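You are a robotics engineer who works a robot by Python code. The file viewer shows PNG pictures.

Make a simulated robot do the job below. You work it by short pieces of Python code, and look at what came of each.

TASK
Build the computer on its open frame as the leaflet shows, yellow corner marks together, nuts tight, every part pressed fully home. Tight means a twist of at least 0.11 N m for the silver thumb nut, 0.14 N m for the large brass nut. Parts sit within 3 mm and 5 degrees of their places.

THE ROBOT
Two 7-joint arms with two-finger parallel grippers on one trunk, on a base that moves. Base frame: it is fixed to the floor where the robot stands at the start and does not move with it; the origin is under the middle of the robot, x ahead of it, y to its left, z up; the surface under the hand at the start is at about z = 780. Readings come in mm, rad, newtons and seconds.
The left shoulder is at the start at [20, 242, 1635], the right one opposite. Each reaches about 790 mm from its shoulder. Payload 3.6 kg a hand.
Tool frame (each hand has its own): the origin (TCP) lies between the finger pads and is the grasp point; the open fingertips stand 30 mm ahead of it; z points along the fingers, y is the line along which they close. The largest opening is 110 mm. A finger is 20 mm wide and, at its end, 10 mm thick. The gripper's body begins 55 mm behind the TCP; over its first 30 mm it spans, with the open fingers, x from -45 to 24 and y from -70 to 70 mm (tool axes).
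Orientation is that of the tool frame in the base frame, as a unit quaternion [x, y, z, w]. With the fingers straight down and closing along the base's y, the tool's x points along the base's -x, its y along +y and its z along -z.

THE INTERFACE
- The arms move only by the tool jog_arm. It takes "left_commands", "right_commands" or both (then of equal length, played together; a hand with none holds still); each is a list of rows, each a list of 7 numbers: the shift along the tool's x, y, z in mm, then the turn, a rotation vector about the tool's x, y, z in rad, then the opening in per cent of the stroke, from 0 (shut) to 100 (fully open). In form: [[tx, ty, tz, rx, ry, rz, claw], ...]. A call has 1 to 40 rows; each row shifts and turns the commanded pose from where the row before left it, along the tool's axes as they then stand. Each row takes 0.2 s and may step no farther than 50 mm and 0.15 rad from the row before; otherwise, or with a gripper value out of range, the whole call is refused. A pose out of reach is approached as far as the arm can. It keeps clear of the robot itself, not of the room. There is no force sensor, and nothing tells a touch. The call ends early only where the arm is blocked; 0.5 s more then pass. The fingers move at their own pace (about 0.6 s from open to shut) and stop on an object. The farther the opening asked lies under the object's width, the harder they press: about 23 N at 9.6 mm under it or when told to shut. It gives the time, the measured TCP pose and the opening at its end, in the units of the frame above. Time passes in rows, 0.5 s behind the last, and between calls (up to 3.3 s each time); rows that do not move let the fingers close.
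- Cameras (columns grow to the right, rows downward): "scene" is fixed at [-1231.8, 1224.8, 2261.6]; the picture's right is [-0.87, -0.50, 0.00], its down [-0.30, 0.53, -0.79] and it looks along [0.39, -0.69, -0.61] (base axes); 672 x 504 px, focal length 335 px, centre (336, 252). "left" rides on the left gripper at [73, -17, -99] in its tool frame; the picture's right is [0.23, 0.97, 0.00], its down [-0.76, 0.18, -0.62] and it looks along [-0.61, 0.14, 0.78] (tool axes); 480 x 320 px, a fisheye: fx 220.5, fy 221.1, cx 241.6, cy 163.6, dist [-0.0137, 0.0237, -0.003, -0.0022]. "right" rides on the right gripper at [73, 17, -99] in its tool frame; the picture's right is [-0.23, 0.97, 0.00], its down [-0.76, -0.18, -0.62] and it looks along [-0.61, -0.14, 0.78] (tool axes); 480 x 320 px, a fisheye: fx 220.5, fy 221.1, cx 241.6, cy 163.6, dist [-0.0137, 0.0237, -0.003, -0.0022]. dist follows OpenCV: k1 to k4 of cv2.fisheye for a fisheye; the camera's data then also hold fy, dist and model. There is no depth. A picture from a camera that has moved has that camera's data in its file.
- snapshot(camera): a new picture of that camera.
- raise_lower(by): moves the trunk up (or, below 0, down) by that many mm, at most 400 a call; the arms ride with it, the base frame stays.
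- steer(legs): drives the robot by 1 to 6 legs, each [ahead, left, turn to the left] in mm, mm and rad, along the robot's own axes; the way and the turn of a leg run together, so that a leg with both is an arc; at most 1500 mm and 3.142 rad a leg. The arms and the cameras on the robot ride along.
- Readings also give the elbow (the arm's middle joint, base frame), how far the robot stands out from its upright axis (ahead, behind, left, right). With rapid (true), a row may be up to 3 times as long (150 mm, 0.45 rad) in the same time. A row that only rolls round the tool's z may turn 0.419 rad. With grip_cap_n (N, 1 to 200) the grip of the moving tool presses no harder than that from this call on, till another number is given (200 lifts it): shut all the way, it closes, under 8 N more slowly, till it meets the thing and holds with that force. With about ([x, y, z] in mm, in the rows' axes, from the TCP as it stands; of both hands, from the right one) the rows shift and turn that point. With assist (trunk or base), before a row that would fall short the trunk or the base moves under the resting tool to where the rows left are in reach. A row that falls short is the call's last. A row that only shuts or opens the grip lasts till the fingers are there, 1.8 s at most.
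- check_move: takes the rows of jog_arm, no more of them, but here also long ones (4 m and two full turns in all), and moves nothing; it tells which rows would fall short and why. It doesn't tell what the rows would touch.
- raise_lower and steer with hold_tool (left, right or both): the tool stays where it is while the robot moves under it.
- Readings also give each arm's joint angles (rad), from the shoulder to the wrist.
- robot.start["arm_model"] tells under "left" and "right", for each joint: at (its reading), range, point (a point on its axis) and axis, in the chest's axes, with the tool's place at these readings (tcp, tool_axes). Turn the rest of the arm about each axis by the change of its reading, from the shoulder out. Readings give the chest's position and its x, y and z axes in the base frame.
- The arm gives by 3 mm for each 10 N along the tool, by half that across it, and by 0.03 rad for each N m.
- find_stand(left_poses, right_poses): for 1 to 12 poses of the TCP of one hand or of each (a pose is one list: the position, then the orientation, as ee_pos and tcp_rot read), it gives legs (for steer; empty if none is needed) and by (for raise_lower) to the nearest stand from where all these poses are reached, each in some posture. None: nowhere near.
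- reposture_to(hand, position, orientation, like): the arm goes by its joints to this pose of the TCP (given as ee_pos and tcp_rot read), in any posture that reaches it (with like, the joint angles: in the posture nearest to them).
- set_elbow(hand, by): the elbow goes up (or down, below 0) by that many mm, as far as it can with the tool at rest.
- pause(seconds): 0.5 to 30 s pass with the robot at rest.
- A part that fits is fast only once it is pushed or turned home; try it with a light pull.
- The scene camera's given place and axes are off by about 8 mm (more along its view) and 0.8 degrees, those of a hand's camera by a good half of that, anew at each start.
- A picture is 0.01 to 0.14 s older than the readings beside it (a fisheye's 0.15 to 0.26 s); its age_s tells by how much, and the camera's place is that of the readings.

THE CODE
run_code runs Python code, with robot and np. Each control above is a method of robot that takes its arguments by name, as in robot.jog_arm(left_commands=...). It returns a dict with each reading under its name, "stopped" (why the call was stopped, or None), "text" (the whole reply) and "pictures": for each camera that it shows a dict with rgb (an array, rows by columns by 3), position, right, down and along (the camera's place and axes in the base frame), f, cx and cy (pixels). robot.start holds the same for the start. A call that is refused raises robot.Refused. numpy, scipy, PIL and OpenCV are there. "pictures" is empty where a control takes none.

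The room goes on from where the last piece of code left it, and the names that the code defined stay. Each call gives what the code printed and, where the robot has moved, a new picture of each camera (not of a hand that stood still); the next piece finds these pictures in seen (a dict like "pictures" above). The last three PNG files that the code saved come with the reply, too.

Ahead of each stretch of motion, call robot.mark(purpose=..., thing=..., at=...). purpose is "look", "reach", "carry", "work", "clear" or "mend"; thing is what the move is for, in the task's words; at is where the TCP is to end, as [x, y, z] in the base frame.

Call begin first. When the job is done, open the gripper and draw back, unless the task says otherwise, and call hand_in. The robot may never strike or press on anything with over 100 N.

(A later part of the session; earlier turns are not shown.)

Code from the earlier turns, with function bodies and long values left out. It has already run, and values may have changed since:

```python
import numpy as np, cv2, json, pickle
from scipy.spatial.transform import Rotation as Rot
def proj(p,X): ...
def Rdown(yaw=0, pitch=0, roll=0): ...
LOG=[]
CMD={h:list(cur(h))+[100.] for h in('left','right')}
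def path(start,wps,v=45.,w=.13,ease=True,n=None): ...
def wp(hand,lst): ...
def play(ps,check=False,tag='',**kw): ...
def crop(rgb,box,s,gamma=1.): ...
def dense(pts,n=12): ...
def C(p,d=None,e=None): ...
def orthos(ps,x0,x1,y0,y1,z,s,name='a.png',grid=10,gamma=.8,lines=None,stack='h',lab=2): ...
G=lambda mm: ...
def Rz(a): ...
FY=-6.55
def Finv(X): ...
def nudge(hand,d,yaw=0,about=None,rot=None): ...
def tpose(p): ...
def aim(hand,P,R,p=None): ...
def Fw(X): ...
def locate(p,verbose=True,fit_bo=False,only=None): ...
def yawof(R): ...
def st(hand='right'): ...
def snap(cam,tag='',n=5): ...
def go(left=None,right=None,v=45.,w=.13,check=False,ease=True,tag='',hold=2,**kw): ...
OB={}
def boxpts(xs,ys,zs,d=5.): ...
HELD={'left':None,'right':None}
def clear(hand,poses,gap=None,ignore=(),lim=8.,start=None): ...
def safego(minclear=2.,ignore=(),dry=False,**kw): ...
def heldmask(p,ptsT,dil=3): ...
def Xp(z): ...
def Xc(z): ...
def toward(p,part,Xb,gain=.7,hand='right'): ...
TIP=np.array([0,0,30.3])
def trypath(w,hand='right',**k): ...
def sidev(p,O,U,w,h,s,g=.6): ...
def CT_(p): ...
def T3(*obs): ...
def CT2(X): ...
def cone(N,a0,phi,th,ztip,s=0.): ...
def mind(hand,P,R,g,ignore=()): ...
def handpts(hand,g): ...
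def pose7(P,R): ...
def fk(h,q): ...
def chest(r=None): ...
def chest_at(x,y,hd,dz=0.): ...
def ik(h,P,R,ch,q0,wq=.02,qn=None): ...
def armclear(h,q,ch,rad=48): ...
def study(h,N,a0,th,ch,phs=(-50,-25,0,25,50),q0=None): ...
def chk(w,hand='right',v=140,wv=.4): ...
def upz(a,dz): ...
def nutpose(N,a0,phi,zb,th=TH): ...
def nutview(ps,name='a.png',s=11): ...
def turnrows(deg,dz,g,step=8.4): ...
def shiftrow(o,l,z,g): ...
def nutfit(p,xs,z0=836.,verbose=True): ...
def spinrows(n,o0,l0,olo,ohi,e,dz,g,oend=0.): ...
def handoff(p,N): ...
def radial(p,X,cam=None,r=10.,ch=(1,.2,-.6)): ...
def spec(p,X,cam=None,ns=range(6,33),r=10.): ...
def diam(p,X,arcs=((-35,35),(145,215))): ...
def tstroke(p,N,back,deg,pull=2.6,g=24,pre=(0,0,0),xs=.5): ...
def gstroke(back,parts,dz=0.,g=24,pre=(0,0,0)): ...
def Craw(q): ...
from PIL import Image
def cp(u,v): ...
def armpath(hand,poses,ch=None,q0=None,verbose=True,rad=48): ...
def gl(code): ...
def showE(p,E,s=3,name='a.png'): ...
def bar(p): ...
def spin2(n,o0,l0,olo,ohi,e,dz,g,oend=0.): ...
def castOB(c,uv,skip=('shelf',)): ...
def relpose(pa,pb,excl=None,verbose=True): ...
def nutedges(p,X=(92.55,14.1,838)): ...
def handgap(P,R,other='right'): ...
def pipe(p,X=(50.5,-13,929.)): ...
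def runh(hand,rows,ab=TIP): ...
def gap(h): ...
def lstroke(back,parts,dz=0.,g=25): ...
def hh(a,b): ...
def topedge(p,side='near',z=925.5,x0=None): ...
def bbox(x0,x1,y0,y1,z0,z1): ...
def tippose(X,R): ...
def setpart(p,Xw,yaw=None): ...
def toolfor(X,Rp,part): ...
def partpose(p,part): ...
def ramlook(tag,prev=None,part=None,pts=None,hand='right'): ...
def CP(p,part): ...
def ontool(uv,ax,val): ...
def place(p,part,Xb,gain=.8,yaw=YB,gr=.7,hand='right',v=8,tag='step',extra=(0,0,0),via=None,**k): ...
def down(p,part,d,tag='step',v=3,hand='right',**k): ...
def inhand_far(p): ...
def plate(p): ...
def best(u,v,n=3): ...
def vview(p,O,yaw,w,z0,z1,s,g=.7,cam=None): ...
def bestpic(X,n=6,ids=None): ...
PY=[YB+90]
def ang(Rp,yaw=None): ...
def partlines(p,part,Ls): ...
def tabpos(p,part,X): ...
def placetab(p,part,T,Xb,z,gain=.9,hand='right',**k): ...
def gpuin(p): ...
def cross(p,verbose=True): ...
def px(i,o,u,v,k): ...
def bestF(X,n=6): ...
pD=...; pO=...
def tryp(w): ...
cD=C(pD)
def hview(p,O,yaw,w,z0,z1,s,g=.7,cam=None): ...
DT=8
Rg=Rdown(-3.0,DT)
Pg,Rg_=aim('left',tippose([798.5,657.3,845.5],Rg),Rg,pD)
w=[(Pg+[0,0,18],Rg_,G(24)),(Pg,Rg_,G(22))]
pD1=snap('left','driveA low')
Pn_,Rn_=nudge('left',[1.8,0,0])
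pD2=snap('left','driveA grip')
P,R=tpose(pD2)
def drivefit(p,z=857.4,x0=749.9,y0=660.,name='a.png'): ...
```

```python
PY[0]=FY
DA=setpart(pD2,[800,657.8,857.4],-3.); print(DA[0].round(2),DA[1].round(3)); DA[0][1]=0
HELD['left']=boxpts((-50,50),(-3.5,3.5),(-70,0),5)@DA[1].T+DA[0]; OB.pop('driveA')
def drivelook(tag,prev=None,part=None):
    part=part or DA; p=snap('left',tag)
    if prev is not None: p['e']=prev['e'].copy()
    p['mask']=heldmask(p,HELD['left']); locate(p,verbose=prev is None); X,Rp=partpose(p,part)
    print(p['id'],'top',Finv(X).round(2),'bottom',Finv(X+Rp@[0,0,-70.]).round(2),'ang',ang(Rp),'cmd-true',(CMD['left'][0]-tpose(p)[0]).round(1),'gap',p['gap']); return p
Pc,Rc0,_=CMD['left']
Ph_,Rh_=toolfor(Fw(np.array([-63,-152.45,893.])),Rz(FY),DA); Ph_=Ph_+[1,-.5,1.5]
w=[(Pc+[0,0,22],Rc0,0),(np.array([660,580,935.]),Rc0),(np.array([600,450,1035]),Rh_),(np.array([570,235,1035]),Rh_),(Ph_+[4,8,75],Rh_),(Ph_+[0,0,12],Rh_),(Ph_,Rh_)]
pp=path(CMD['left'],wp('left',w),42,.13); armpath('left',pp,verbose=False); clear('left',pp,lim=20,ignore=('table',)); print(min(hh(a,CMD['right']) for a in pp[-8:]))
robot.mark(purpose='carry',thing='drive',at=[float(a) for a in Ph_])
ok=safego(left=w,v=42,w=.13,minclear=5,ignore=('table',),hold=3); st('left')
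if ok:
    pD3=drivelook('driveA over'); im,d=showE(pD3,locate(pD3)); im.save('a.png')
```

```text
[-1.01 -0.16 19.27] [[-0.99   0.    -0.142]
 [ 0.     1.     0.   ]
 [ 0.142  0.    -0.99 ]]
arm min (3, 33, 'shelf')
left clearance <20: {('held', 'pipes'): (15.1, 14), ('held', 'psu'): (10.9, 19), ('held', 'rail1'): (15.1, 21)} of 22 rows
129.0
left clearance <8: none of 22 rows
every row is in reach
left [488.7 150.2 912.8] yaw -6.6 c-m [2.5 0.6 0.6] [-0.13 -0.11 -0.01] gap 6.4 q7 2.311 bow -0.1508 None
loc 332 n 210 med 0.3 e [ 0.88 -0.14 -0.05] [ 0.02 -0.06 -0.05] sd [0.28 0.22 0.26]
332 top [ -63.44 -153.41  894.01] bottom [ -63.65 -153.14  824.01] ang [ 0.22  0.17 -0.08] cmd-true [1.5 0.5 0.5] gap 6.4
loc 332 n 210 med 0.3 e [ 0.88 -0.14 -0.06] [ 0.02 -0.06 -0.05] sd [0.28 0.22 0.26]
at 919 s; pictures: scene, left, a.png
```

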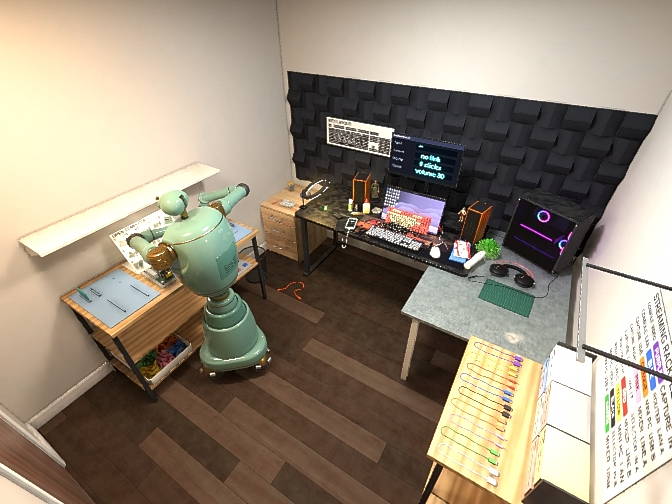

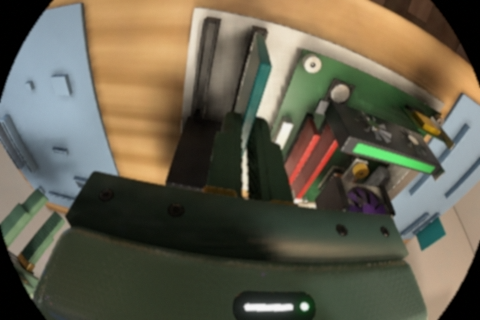

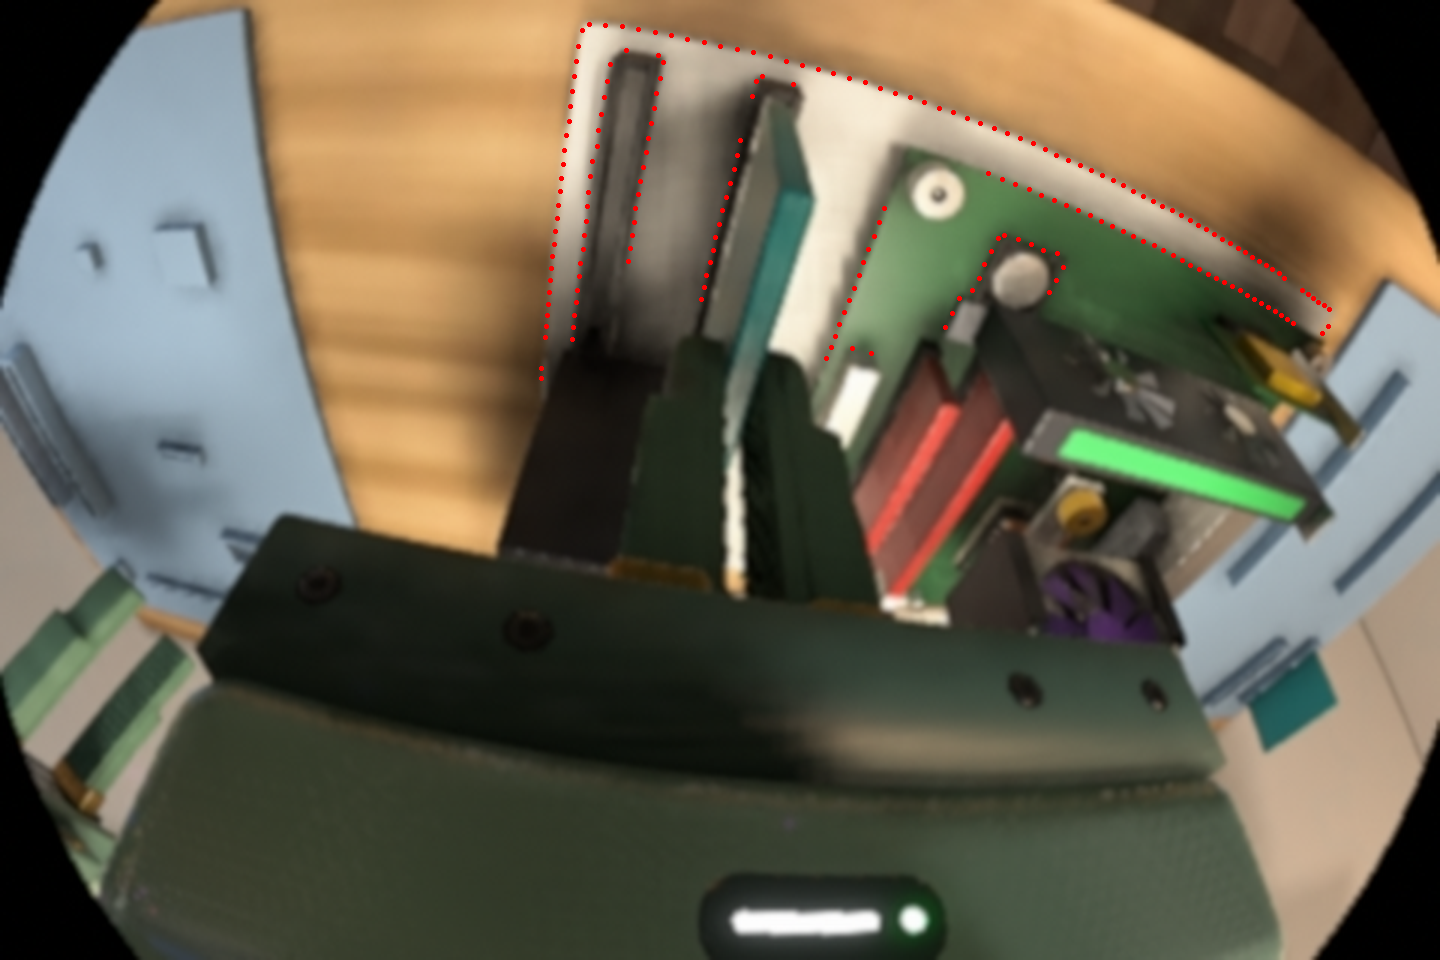

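```python
import inspect
def drivebox(L=100,H=70,T=7):
    x=L/2;y=T/2
    top=[(-x,-y,0),(x,-y,0),(x,y,0),(-x,y,0),(-x,-y,0)]
    bot=[(a,b,-H) for a,b,c in top]
    return [top,bot]+[[t,b] for t,b in zip(top[:4],bot[:4])]
def railbox(cx,cy,z=809.5):
    x=101.5/2;y=3.9
    return [np.array([Fw(np.array([cx+a,cy+b,z])) for a,b in [(-x,-y),(x,-y),(x,y),(-x,y),(-x,-y)]])]
def overlay(p,lines,name,s=3,box=None,gamma=1.):
    c=C(p); box=box or (0,0,p['rgb'].shape[1],p['rgb'].shape[0])
    I=crop(p['rgb'],box,s,gamma).copy()
    for L,col in lines:
        uv=(proj(c,dense(np.array(L,float),12))+.5-np.array(box[:2]))*s-.5
        cv2.polylines(I,[np.round(uv*16).astype(np.int32)],False,col,1,cv2.LINE_AA,4)
    Image.fromarray(I).save(name)
pO2=snap('right','obs'); pO2['e']=pO['e'].copy(); locate(pO2,verbose=True)
Ls=[(L,(255,0,255)) for L in partlines(pD3,DA,drivebox())]+[(L,(255,255,0)) for L in railbox(-61.8,-152.45)+railbox(-61.7,-194.55)]
overlay(pD3,Ls,'a.png'); overlay(pO2,Ls,'b.png')
Image.fromarray(crop(pO2['rgb'],(0,0,480,320),3,1.)).save('c.png')
```

```text
loc 333 n 109 med 0.49 e [ 0.57 -0.63  0.58] [-0.02  0.   -0.  ] sd [0.51 0.54 0.5 ]
at 919 s; pictures: a.png, b.png, c.png
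```

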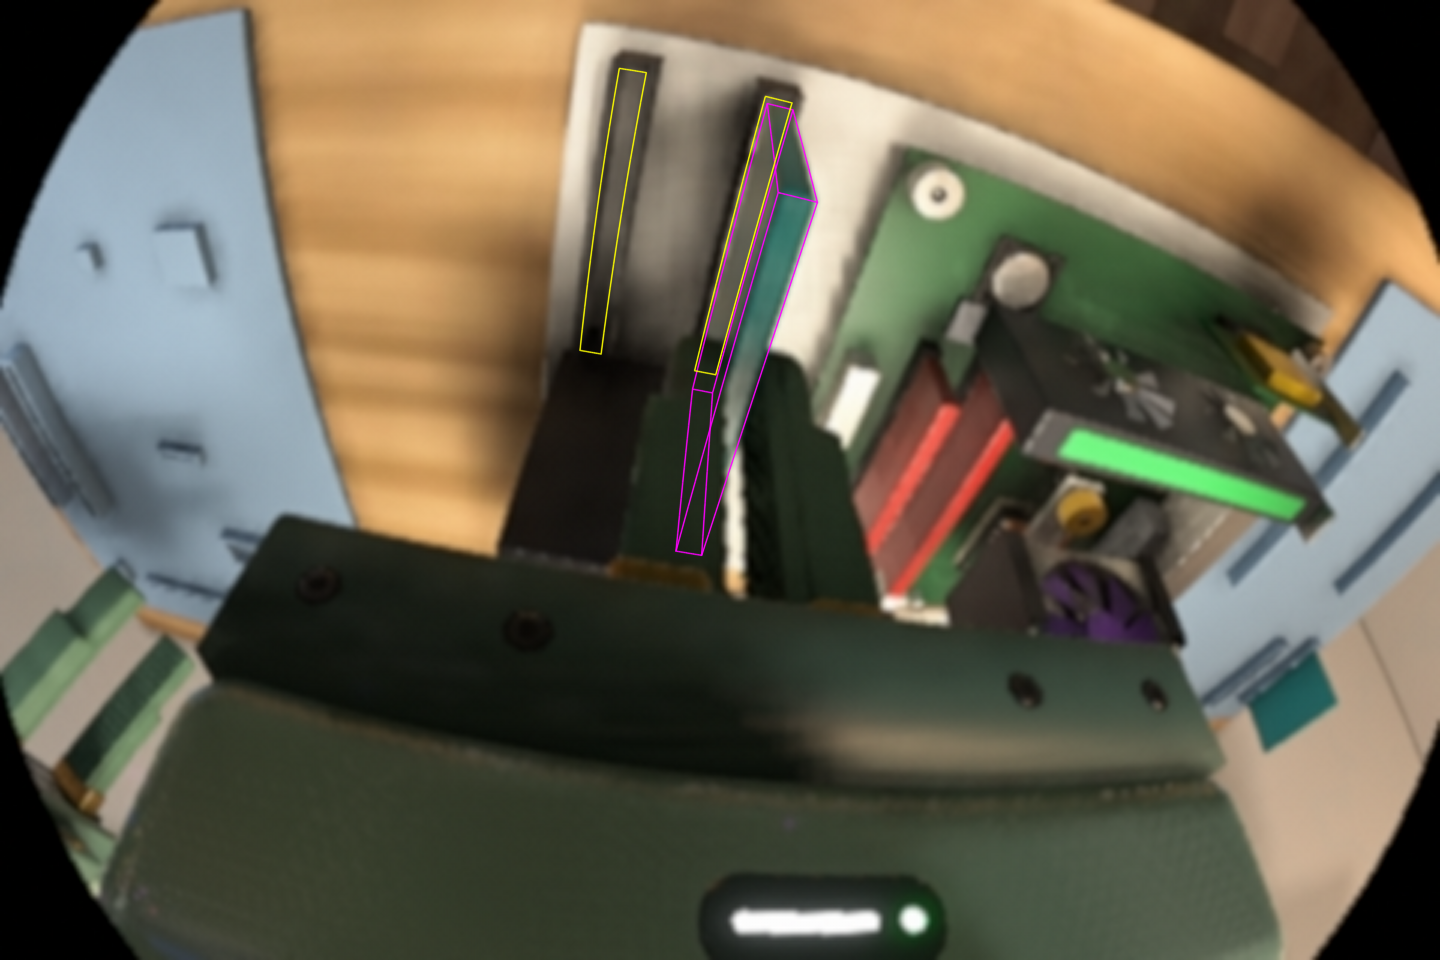

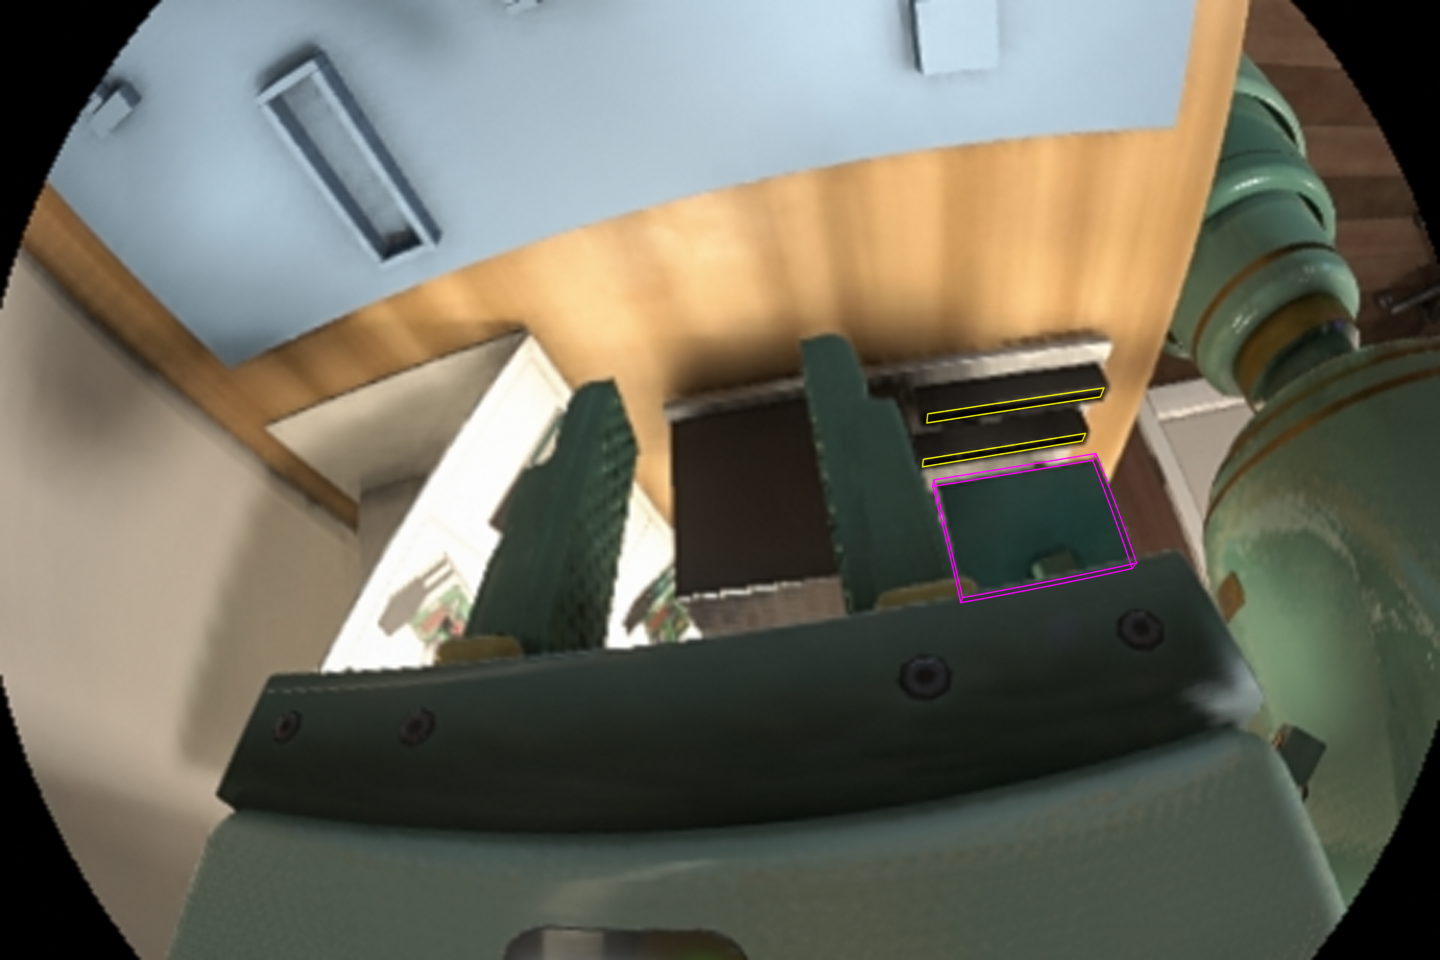

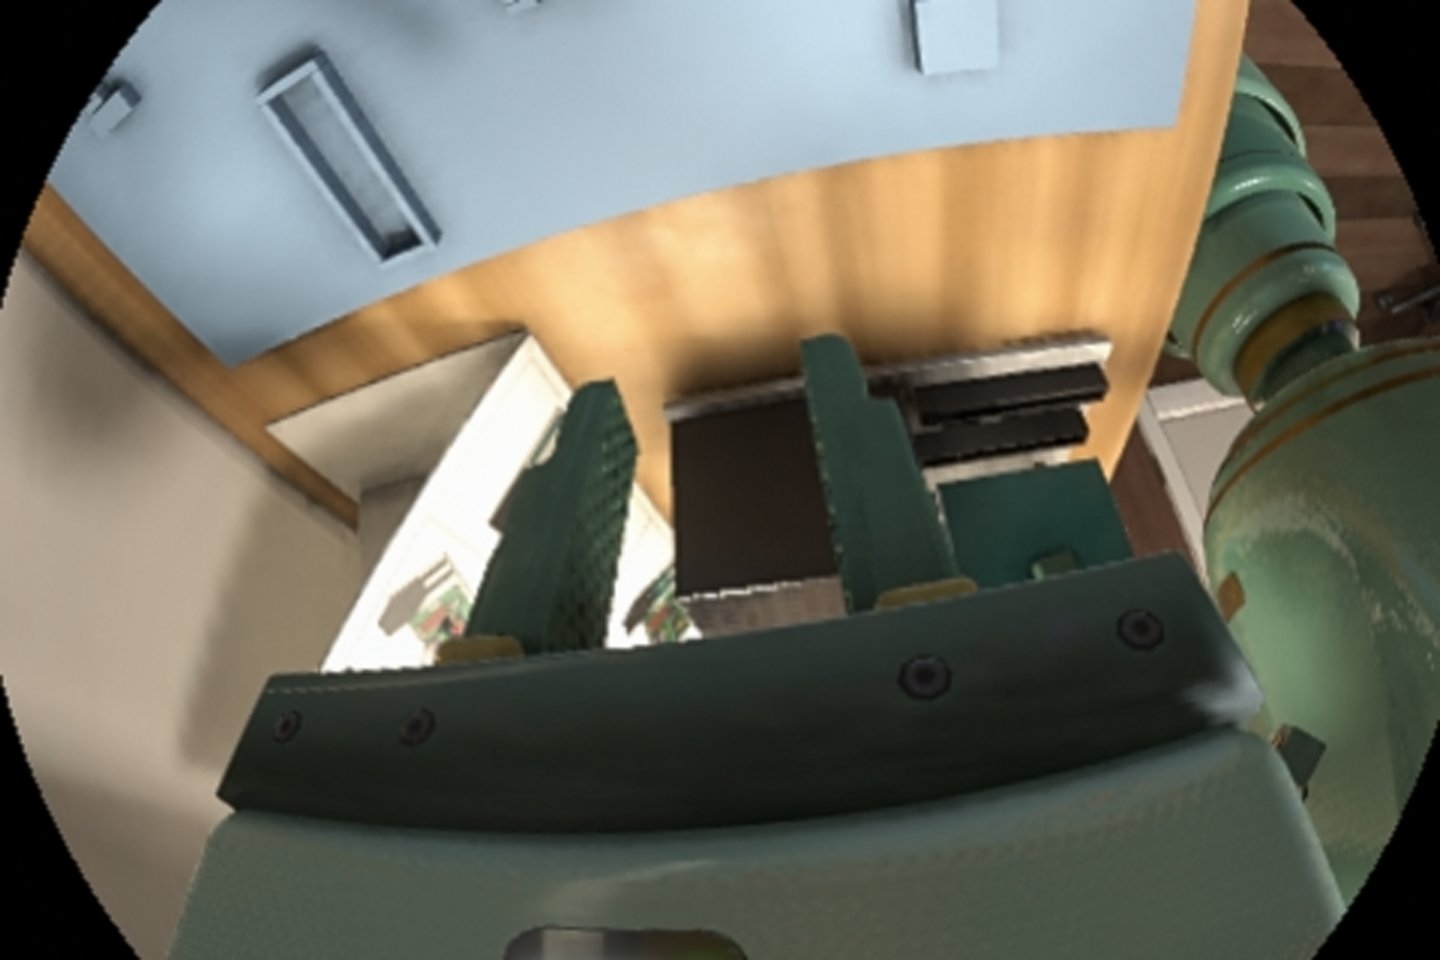

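```python
overlay(pD3,Ls,'a.png',s=14,box=(230,18,290,80),gamma=.7)
Image.fromarray(crop(pD3['rgb'],(230,18,290,80),14,.6)).save('b.png')
overlay(pO2,Ls,'c.png',s=14,box=(298,108,388,180),gamma=.6)
```

```text
at 919 s; pictures: a.png, b.png, c.png
```

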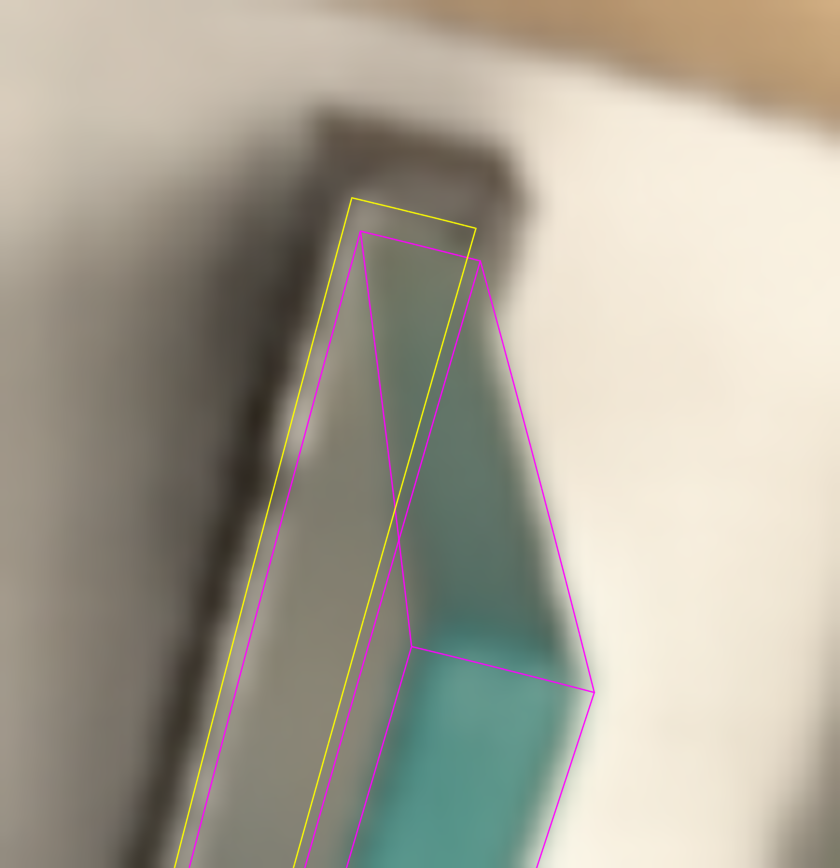

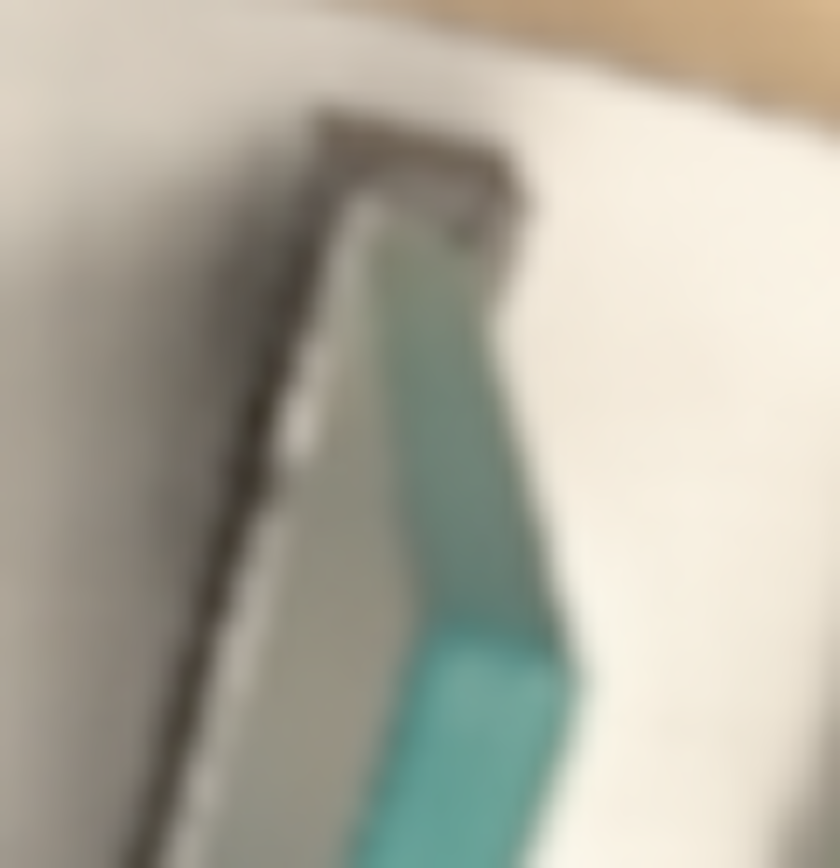

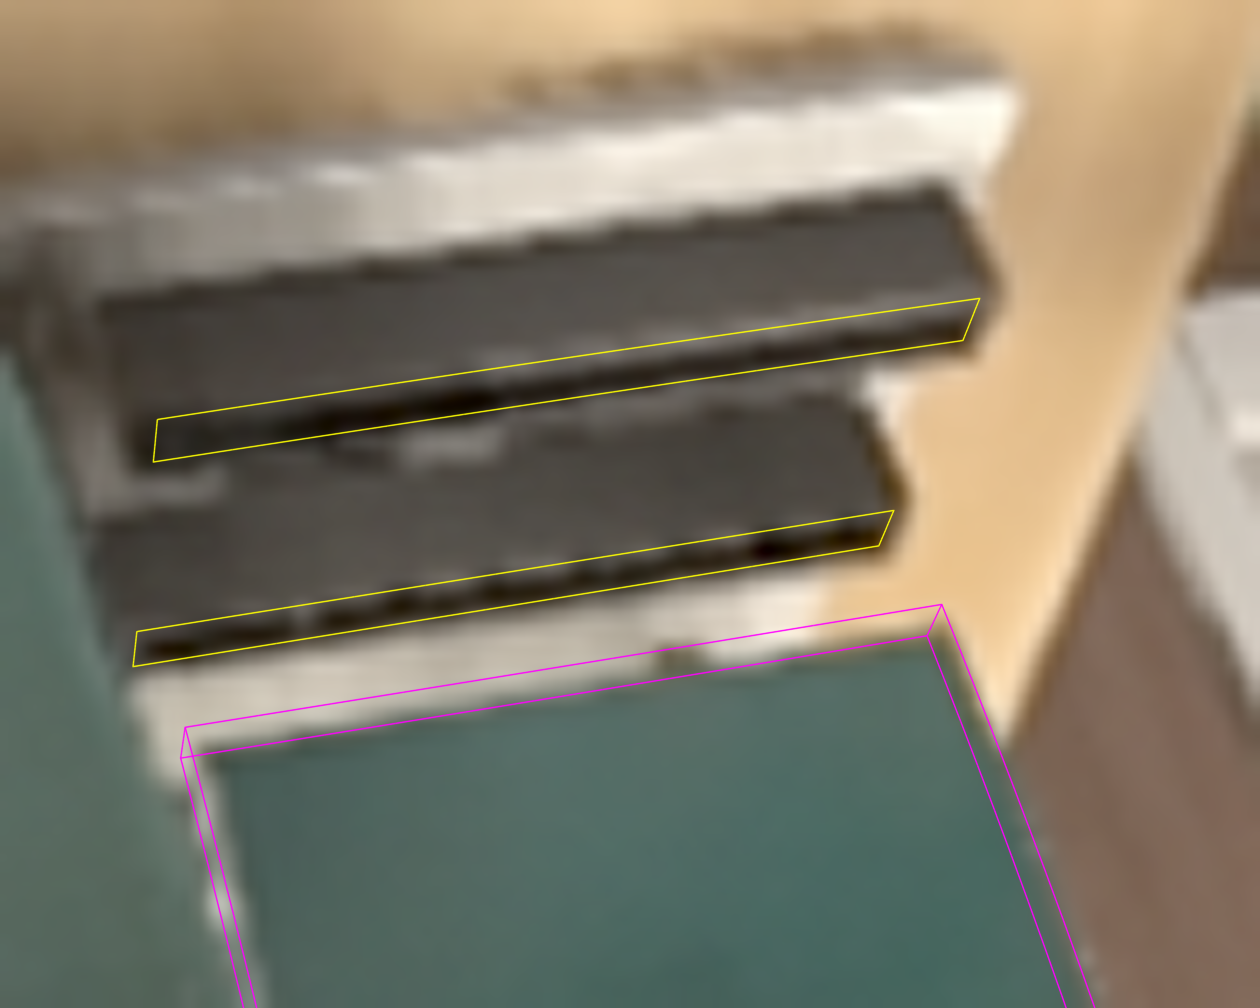

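```python
def dplace(p,part,Xf,gain=.9,gr=.8,v=10,tag='dstep',via=None):
    X,Rp=partpose(p,part); d=Fw(np.array(Xf,float))-X; d[:2]*=gain; rv=np.degrees(Rot.from_matrix(Rz(FY)@Rp.T).as_rotvec())*gr
    Pc,Rc_,_=CMD['left']; Pn,Rn=nudge('left',d,rot=rv,about=Pc+Rc_@part[0])
    w=[(Pn,Rn)] if via is None else [(Pn+[0,0,via],Rn),(Pn,Rn)]
    go(left=w,v=v,w=.05,ease=False,hold=2); return drivelook(tag,p,part)
def ddown(p,part,d,v=4,tag='ddown'):
    go(left=[nudge('left',Rz(FY)@np.array(d,float))],v=v,ease=False,hold=2); return drivelook(tag,p,part)
def obs(p,part,name='c.png',box=(298,108,388,180)):
    q=snap('right','obs'); q['e']=pO2['e'].copy()
    Ls=[(L,(255,0,255)) for L in partlines(p,part,drivebox())]+[(L,(255,255,0)) for L in railbox(-61.8,-152.45)+railbox(-61.7,-194.55)]
    overlay(q,Ls,name,s=12,box=box,gamma=.6); return q,Ls
robot.mark(purpose='carry',thing='first drive into the inner rail',at=[491,150,900])
pD4=dplace(pD3,DA,(-61.4,-152.45,882.0),v=6)
q,Ls=obs(pD4,DA)
overlay(pD4,Ls,'a.png',s=14,box=(230,18,290,80),gamma=.7)
Image.fromarray(crop(pD4['rgb'],(230,18,290,80),14,.6)).save('b.png')
```

```text
334 top [ -61.1  -153.09  882.09] bottom [ -61.36 -152.87  812.09] ang [ 0.18  0.21 -0.04] cmd-true [1.  1.1 0.4] gap 6.4
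at 920 s; pictures: scene, left, c.png, a.png, b.png
```

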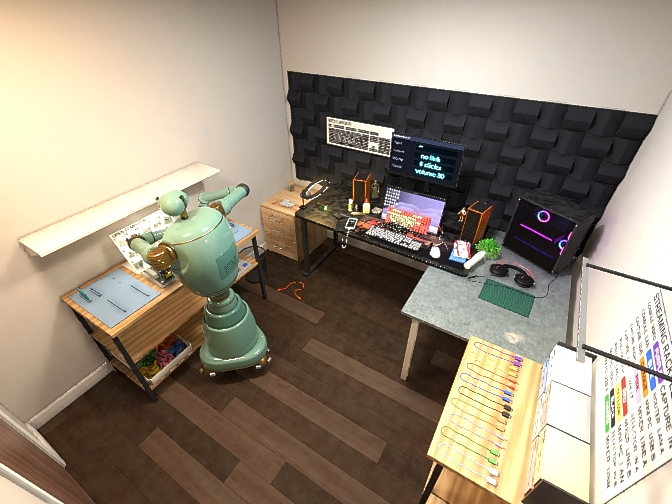

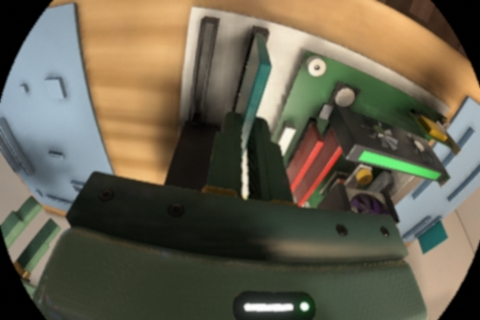

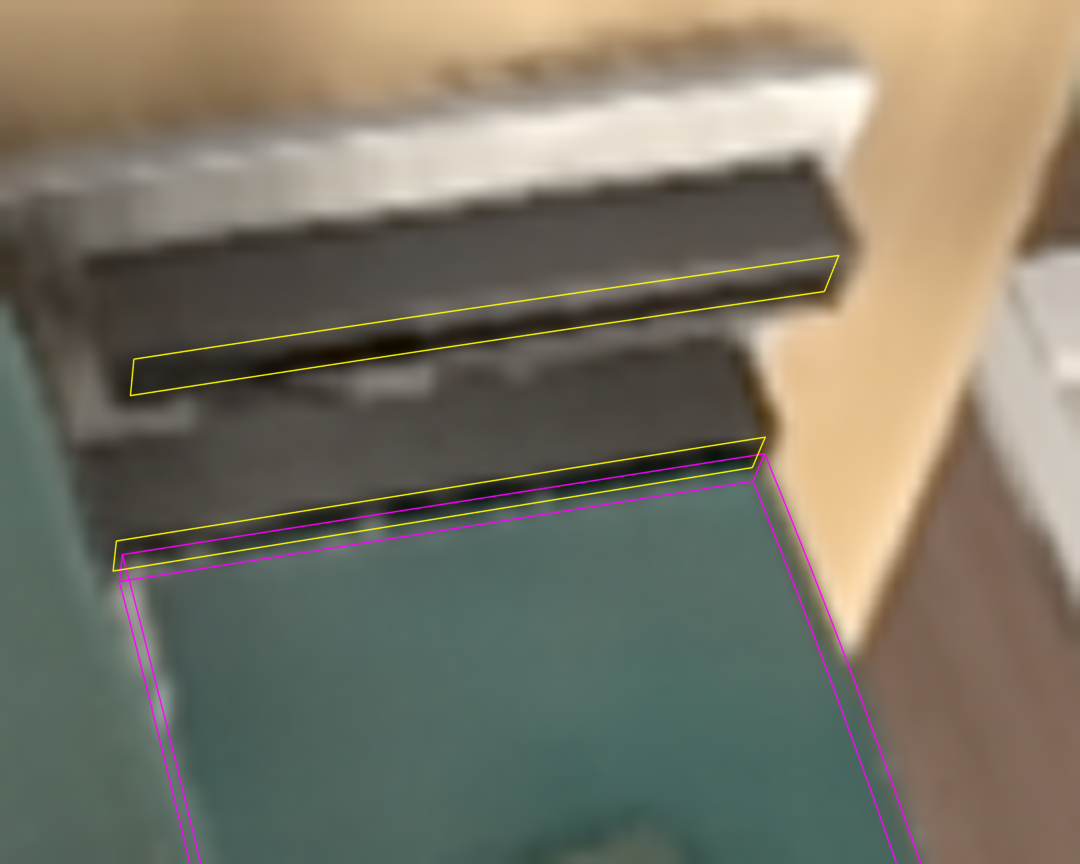

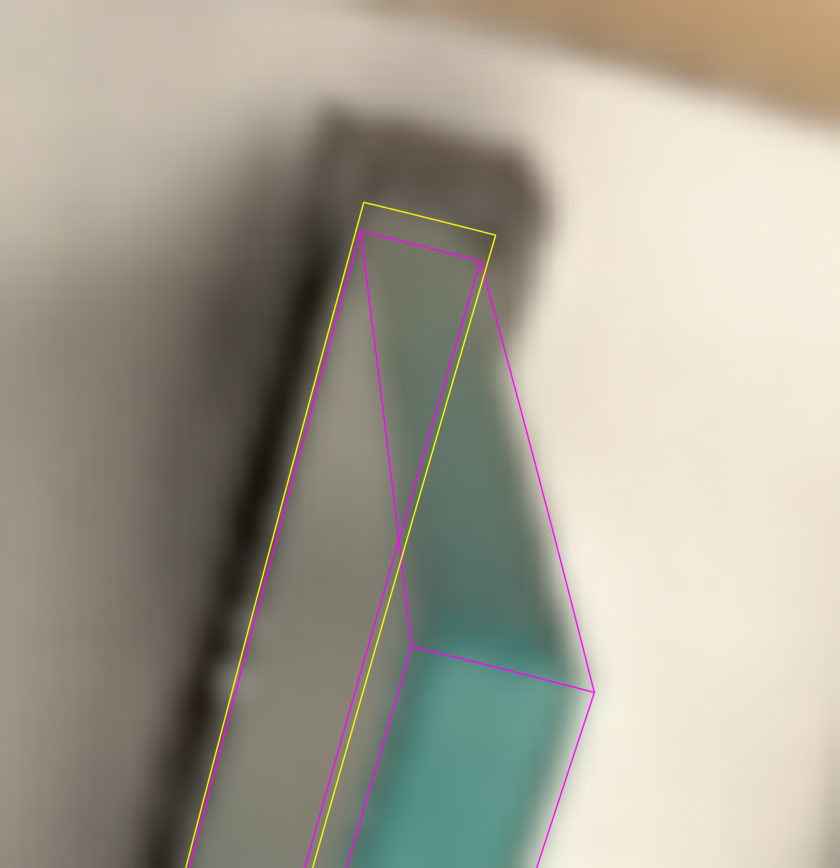

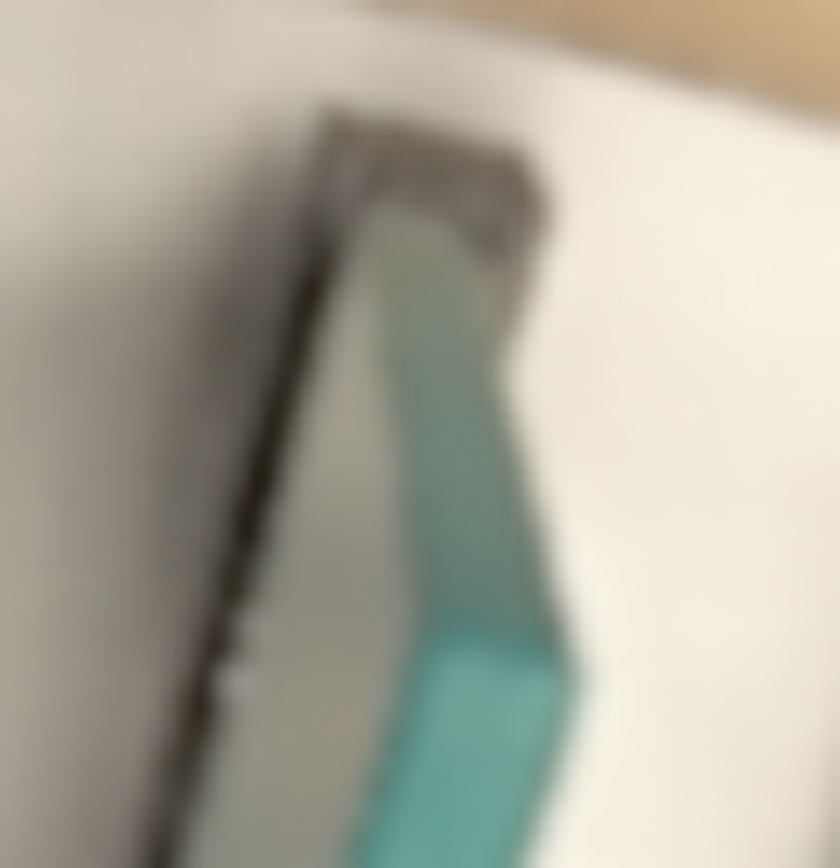

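```python
go(left=[nudge('left',Rz(FY)@np.array([0,.5,-1.5])),nudge('left',Rz(FY)@np.array([0,.5,-8.]))],v=3,ease=False,hold=2)
pD5=drivelook('d5',pD4,DA)
q,Ls=obs(pD5,DA)
overlay(pD5,Ls,'a.png',s=14,box=(230,18,290,80),gamma=.7)
```

```text
336 top [ -60.83 -152.16  873.11] bottom [ -61.09 -151.82  803.11] ang [ 0.28  0.21 -0.08] cmd-true [0.7 0.8 1.4] gap 6.4
at 922 s; pictures: scene, left, c.png, a.png
```

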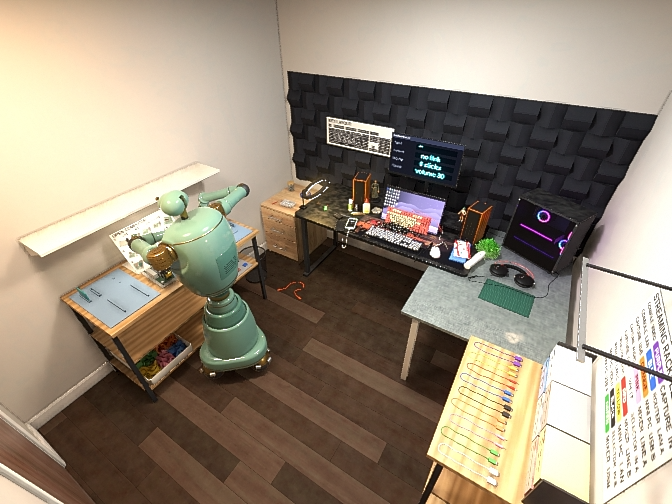

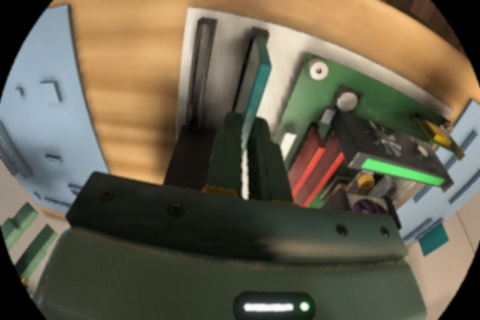

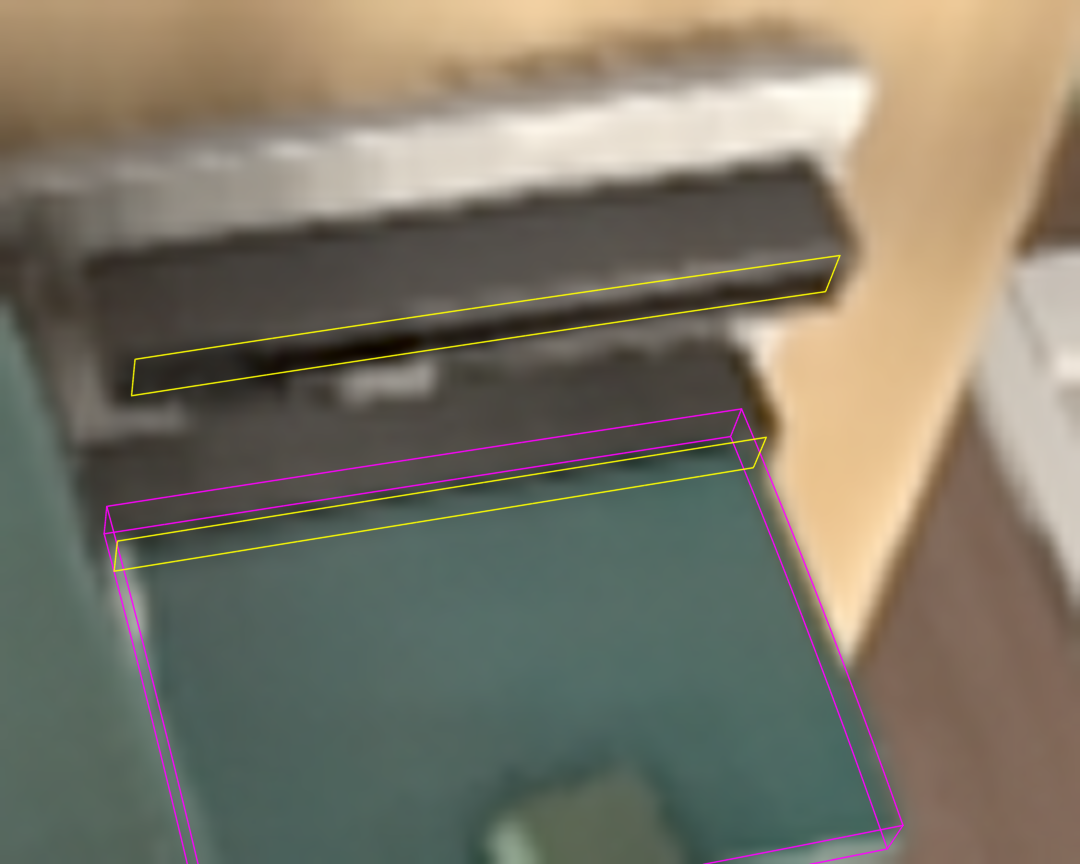

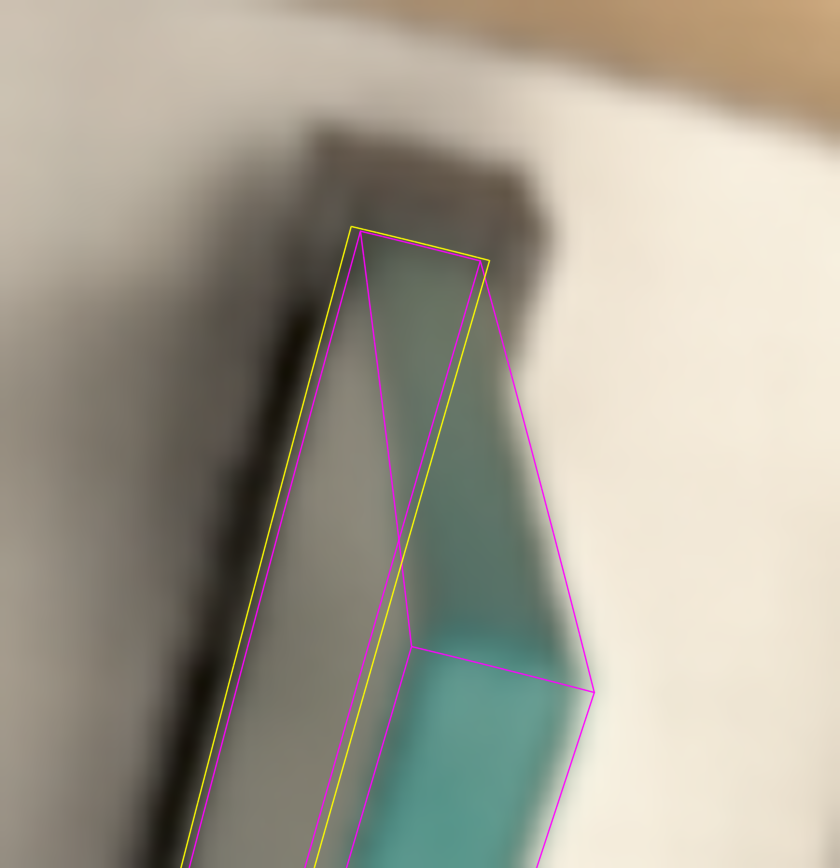

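```python
robot.mark(purpose='work',thing='press the first drive home',at=[491,150,881])
pD6=ddown(pD5,DA,(-.3,-.2,-12),v=3)
q,Ls=obs(pD6,DA)
overlay(pD6,Ls,'a.png',s=14,box=(230,18,290,80),gamma=.7)
print(st('left'))
```

```text
338 top [ -61.01 -152.11  860.77] bottom [ -61.07 -151.98  790.77] ang [ 0.11  0.04 -0.03] cmd-true [0.6 0.5 1.7] gap 6.4
left [491.5 151.5 878.4] yaw -6.7 c-m [1.3 0.3 3. ] [-0.21 -0.23  0.18] gap 6.4 q7 2.285 bow -0.1524 None
None
at 923 s; pictures: scene, left, c.png, a.png
```

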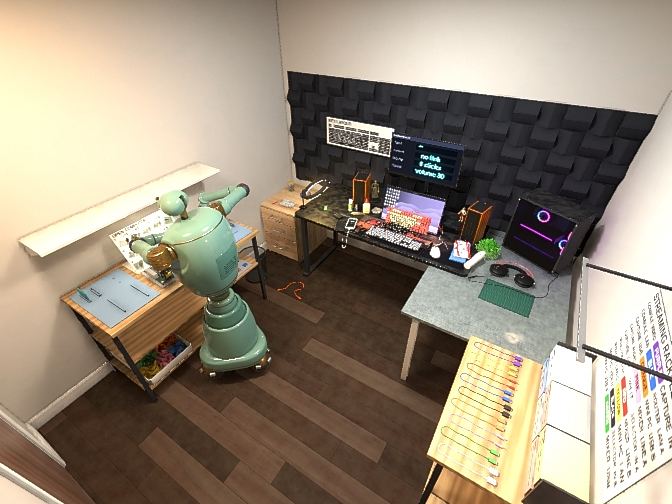

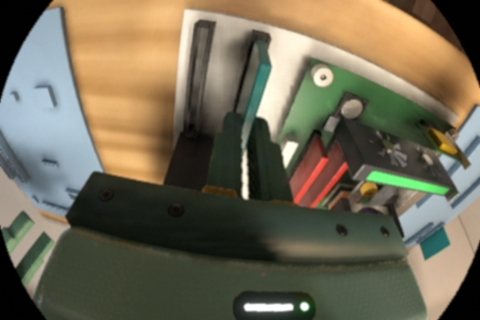

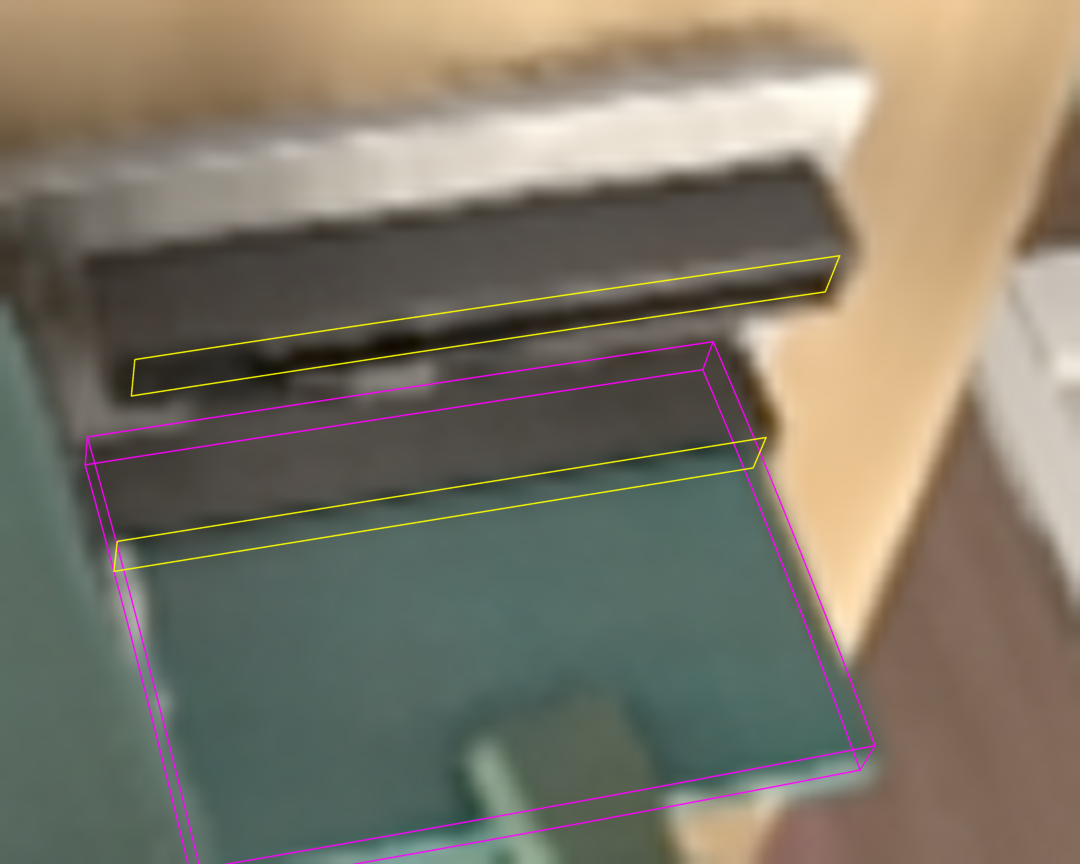

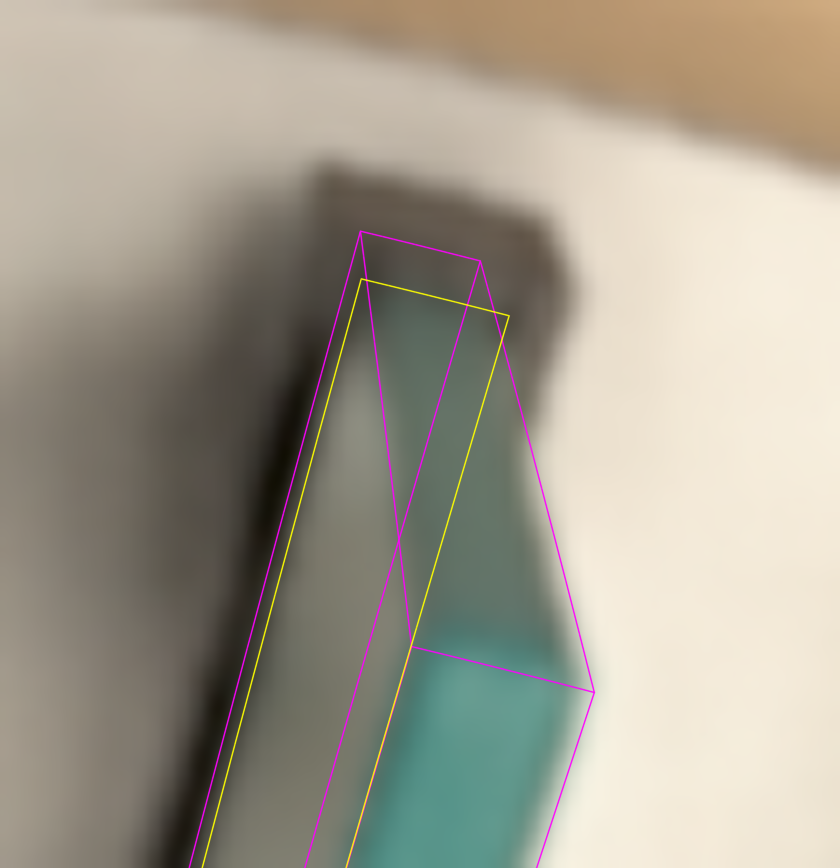

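```python
pD7=ddown(pD6,DA,(0,0,-6),v=1.5)
q,Ls=obs(pD7,DA)
overlay(pD7,Ls,'a.png',s=14,box=(230,18,290,80),gamma=.7)
st('left')
```

```text
340 top [ -61.15 -152.15  860.7 ] bottom [ -61.05 -151.95  790.7 ] ang [ 0.16 -0.08 -0.03] cmd-true [ 0.8  0.5 -4.2] gap 6.4
left [491.2 151.1 878.3] yaw -6.5 c-m [ 1.6  0.7 -2.9] [-0.42 -0.1  -0.07] gap 6.4 q7 2.285 bow -0.1519 None
at 924 s; pictures: scene, c.png, a.png
```

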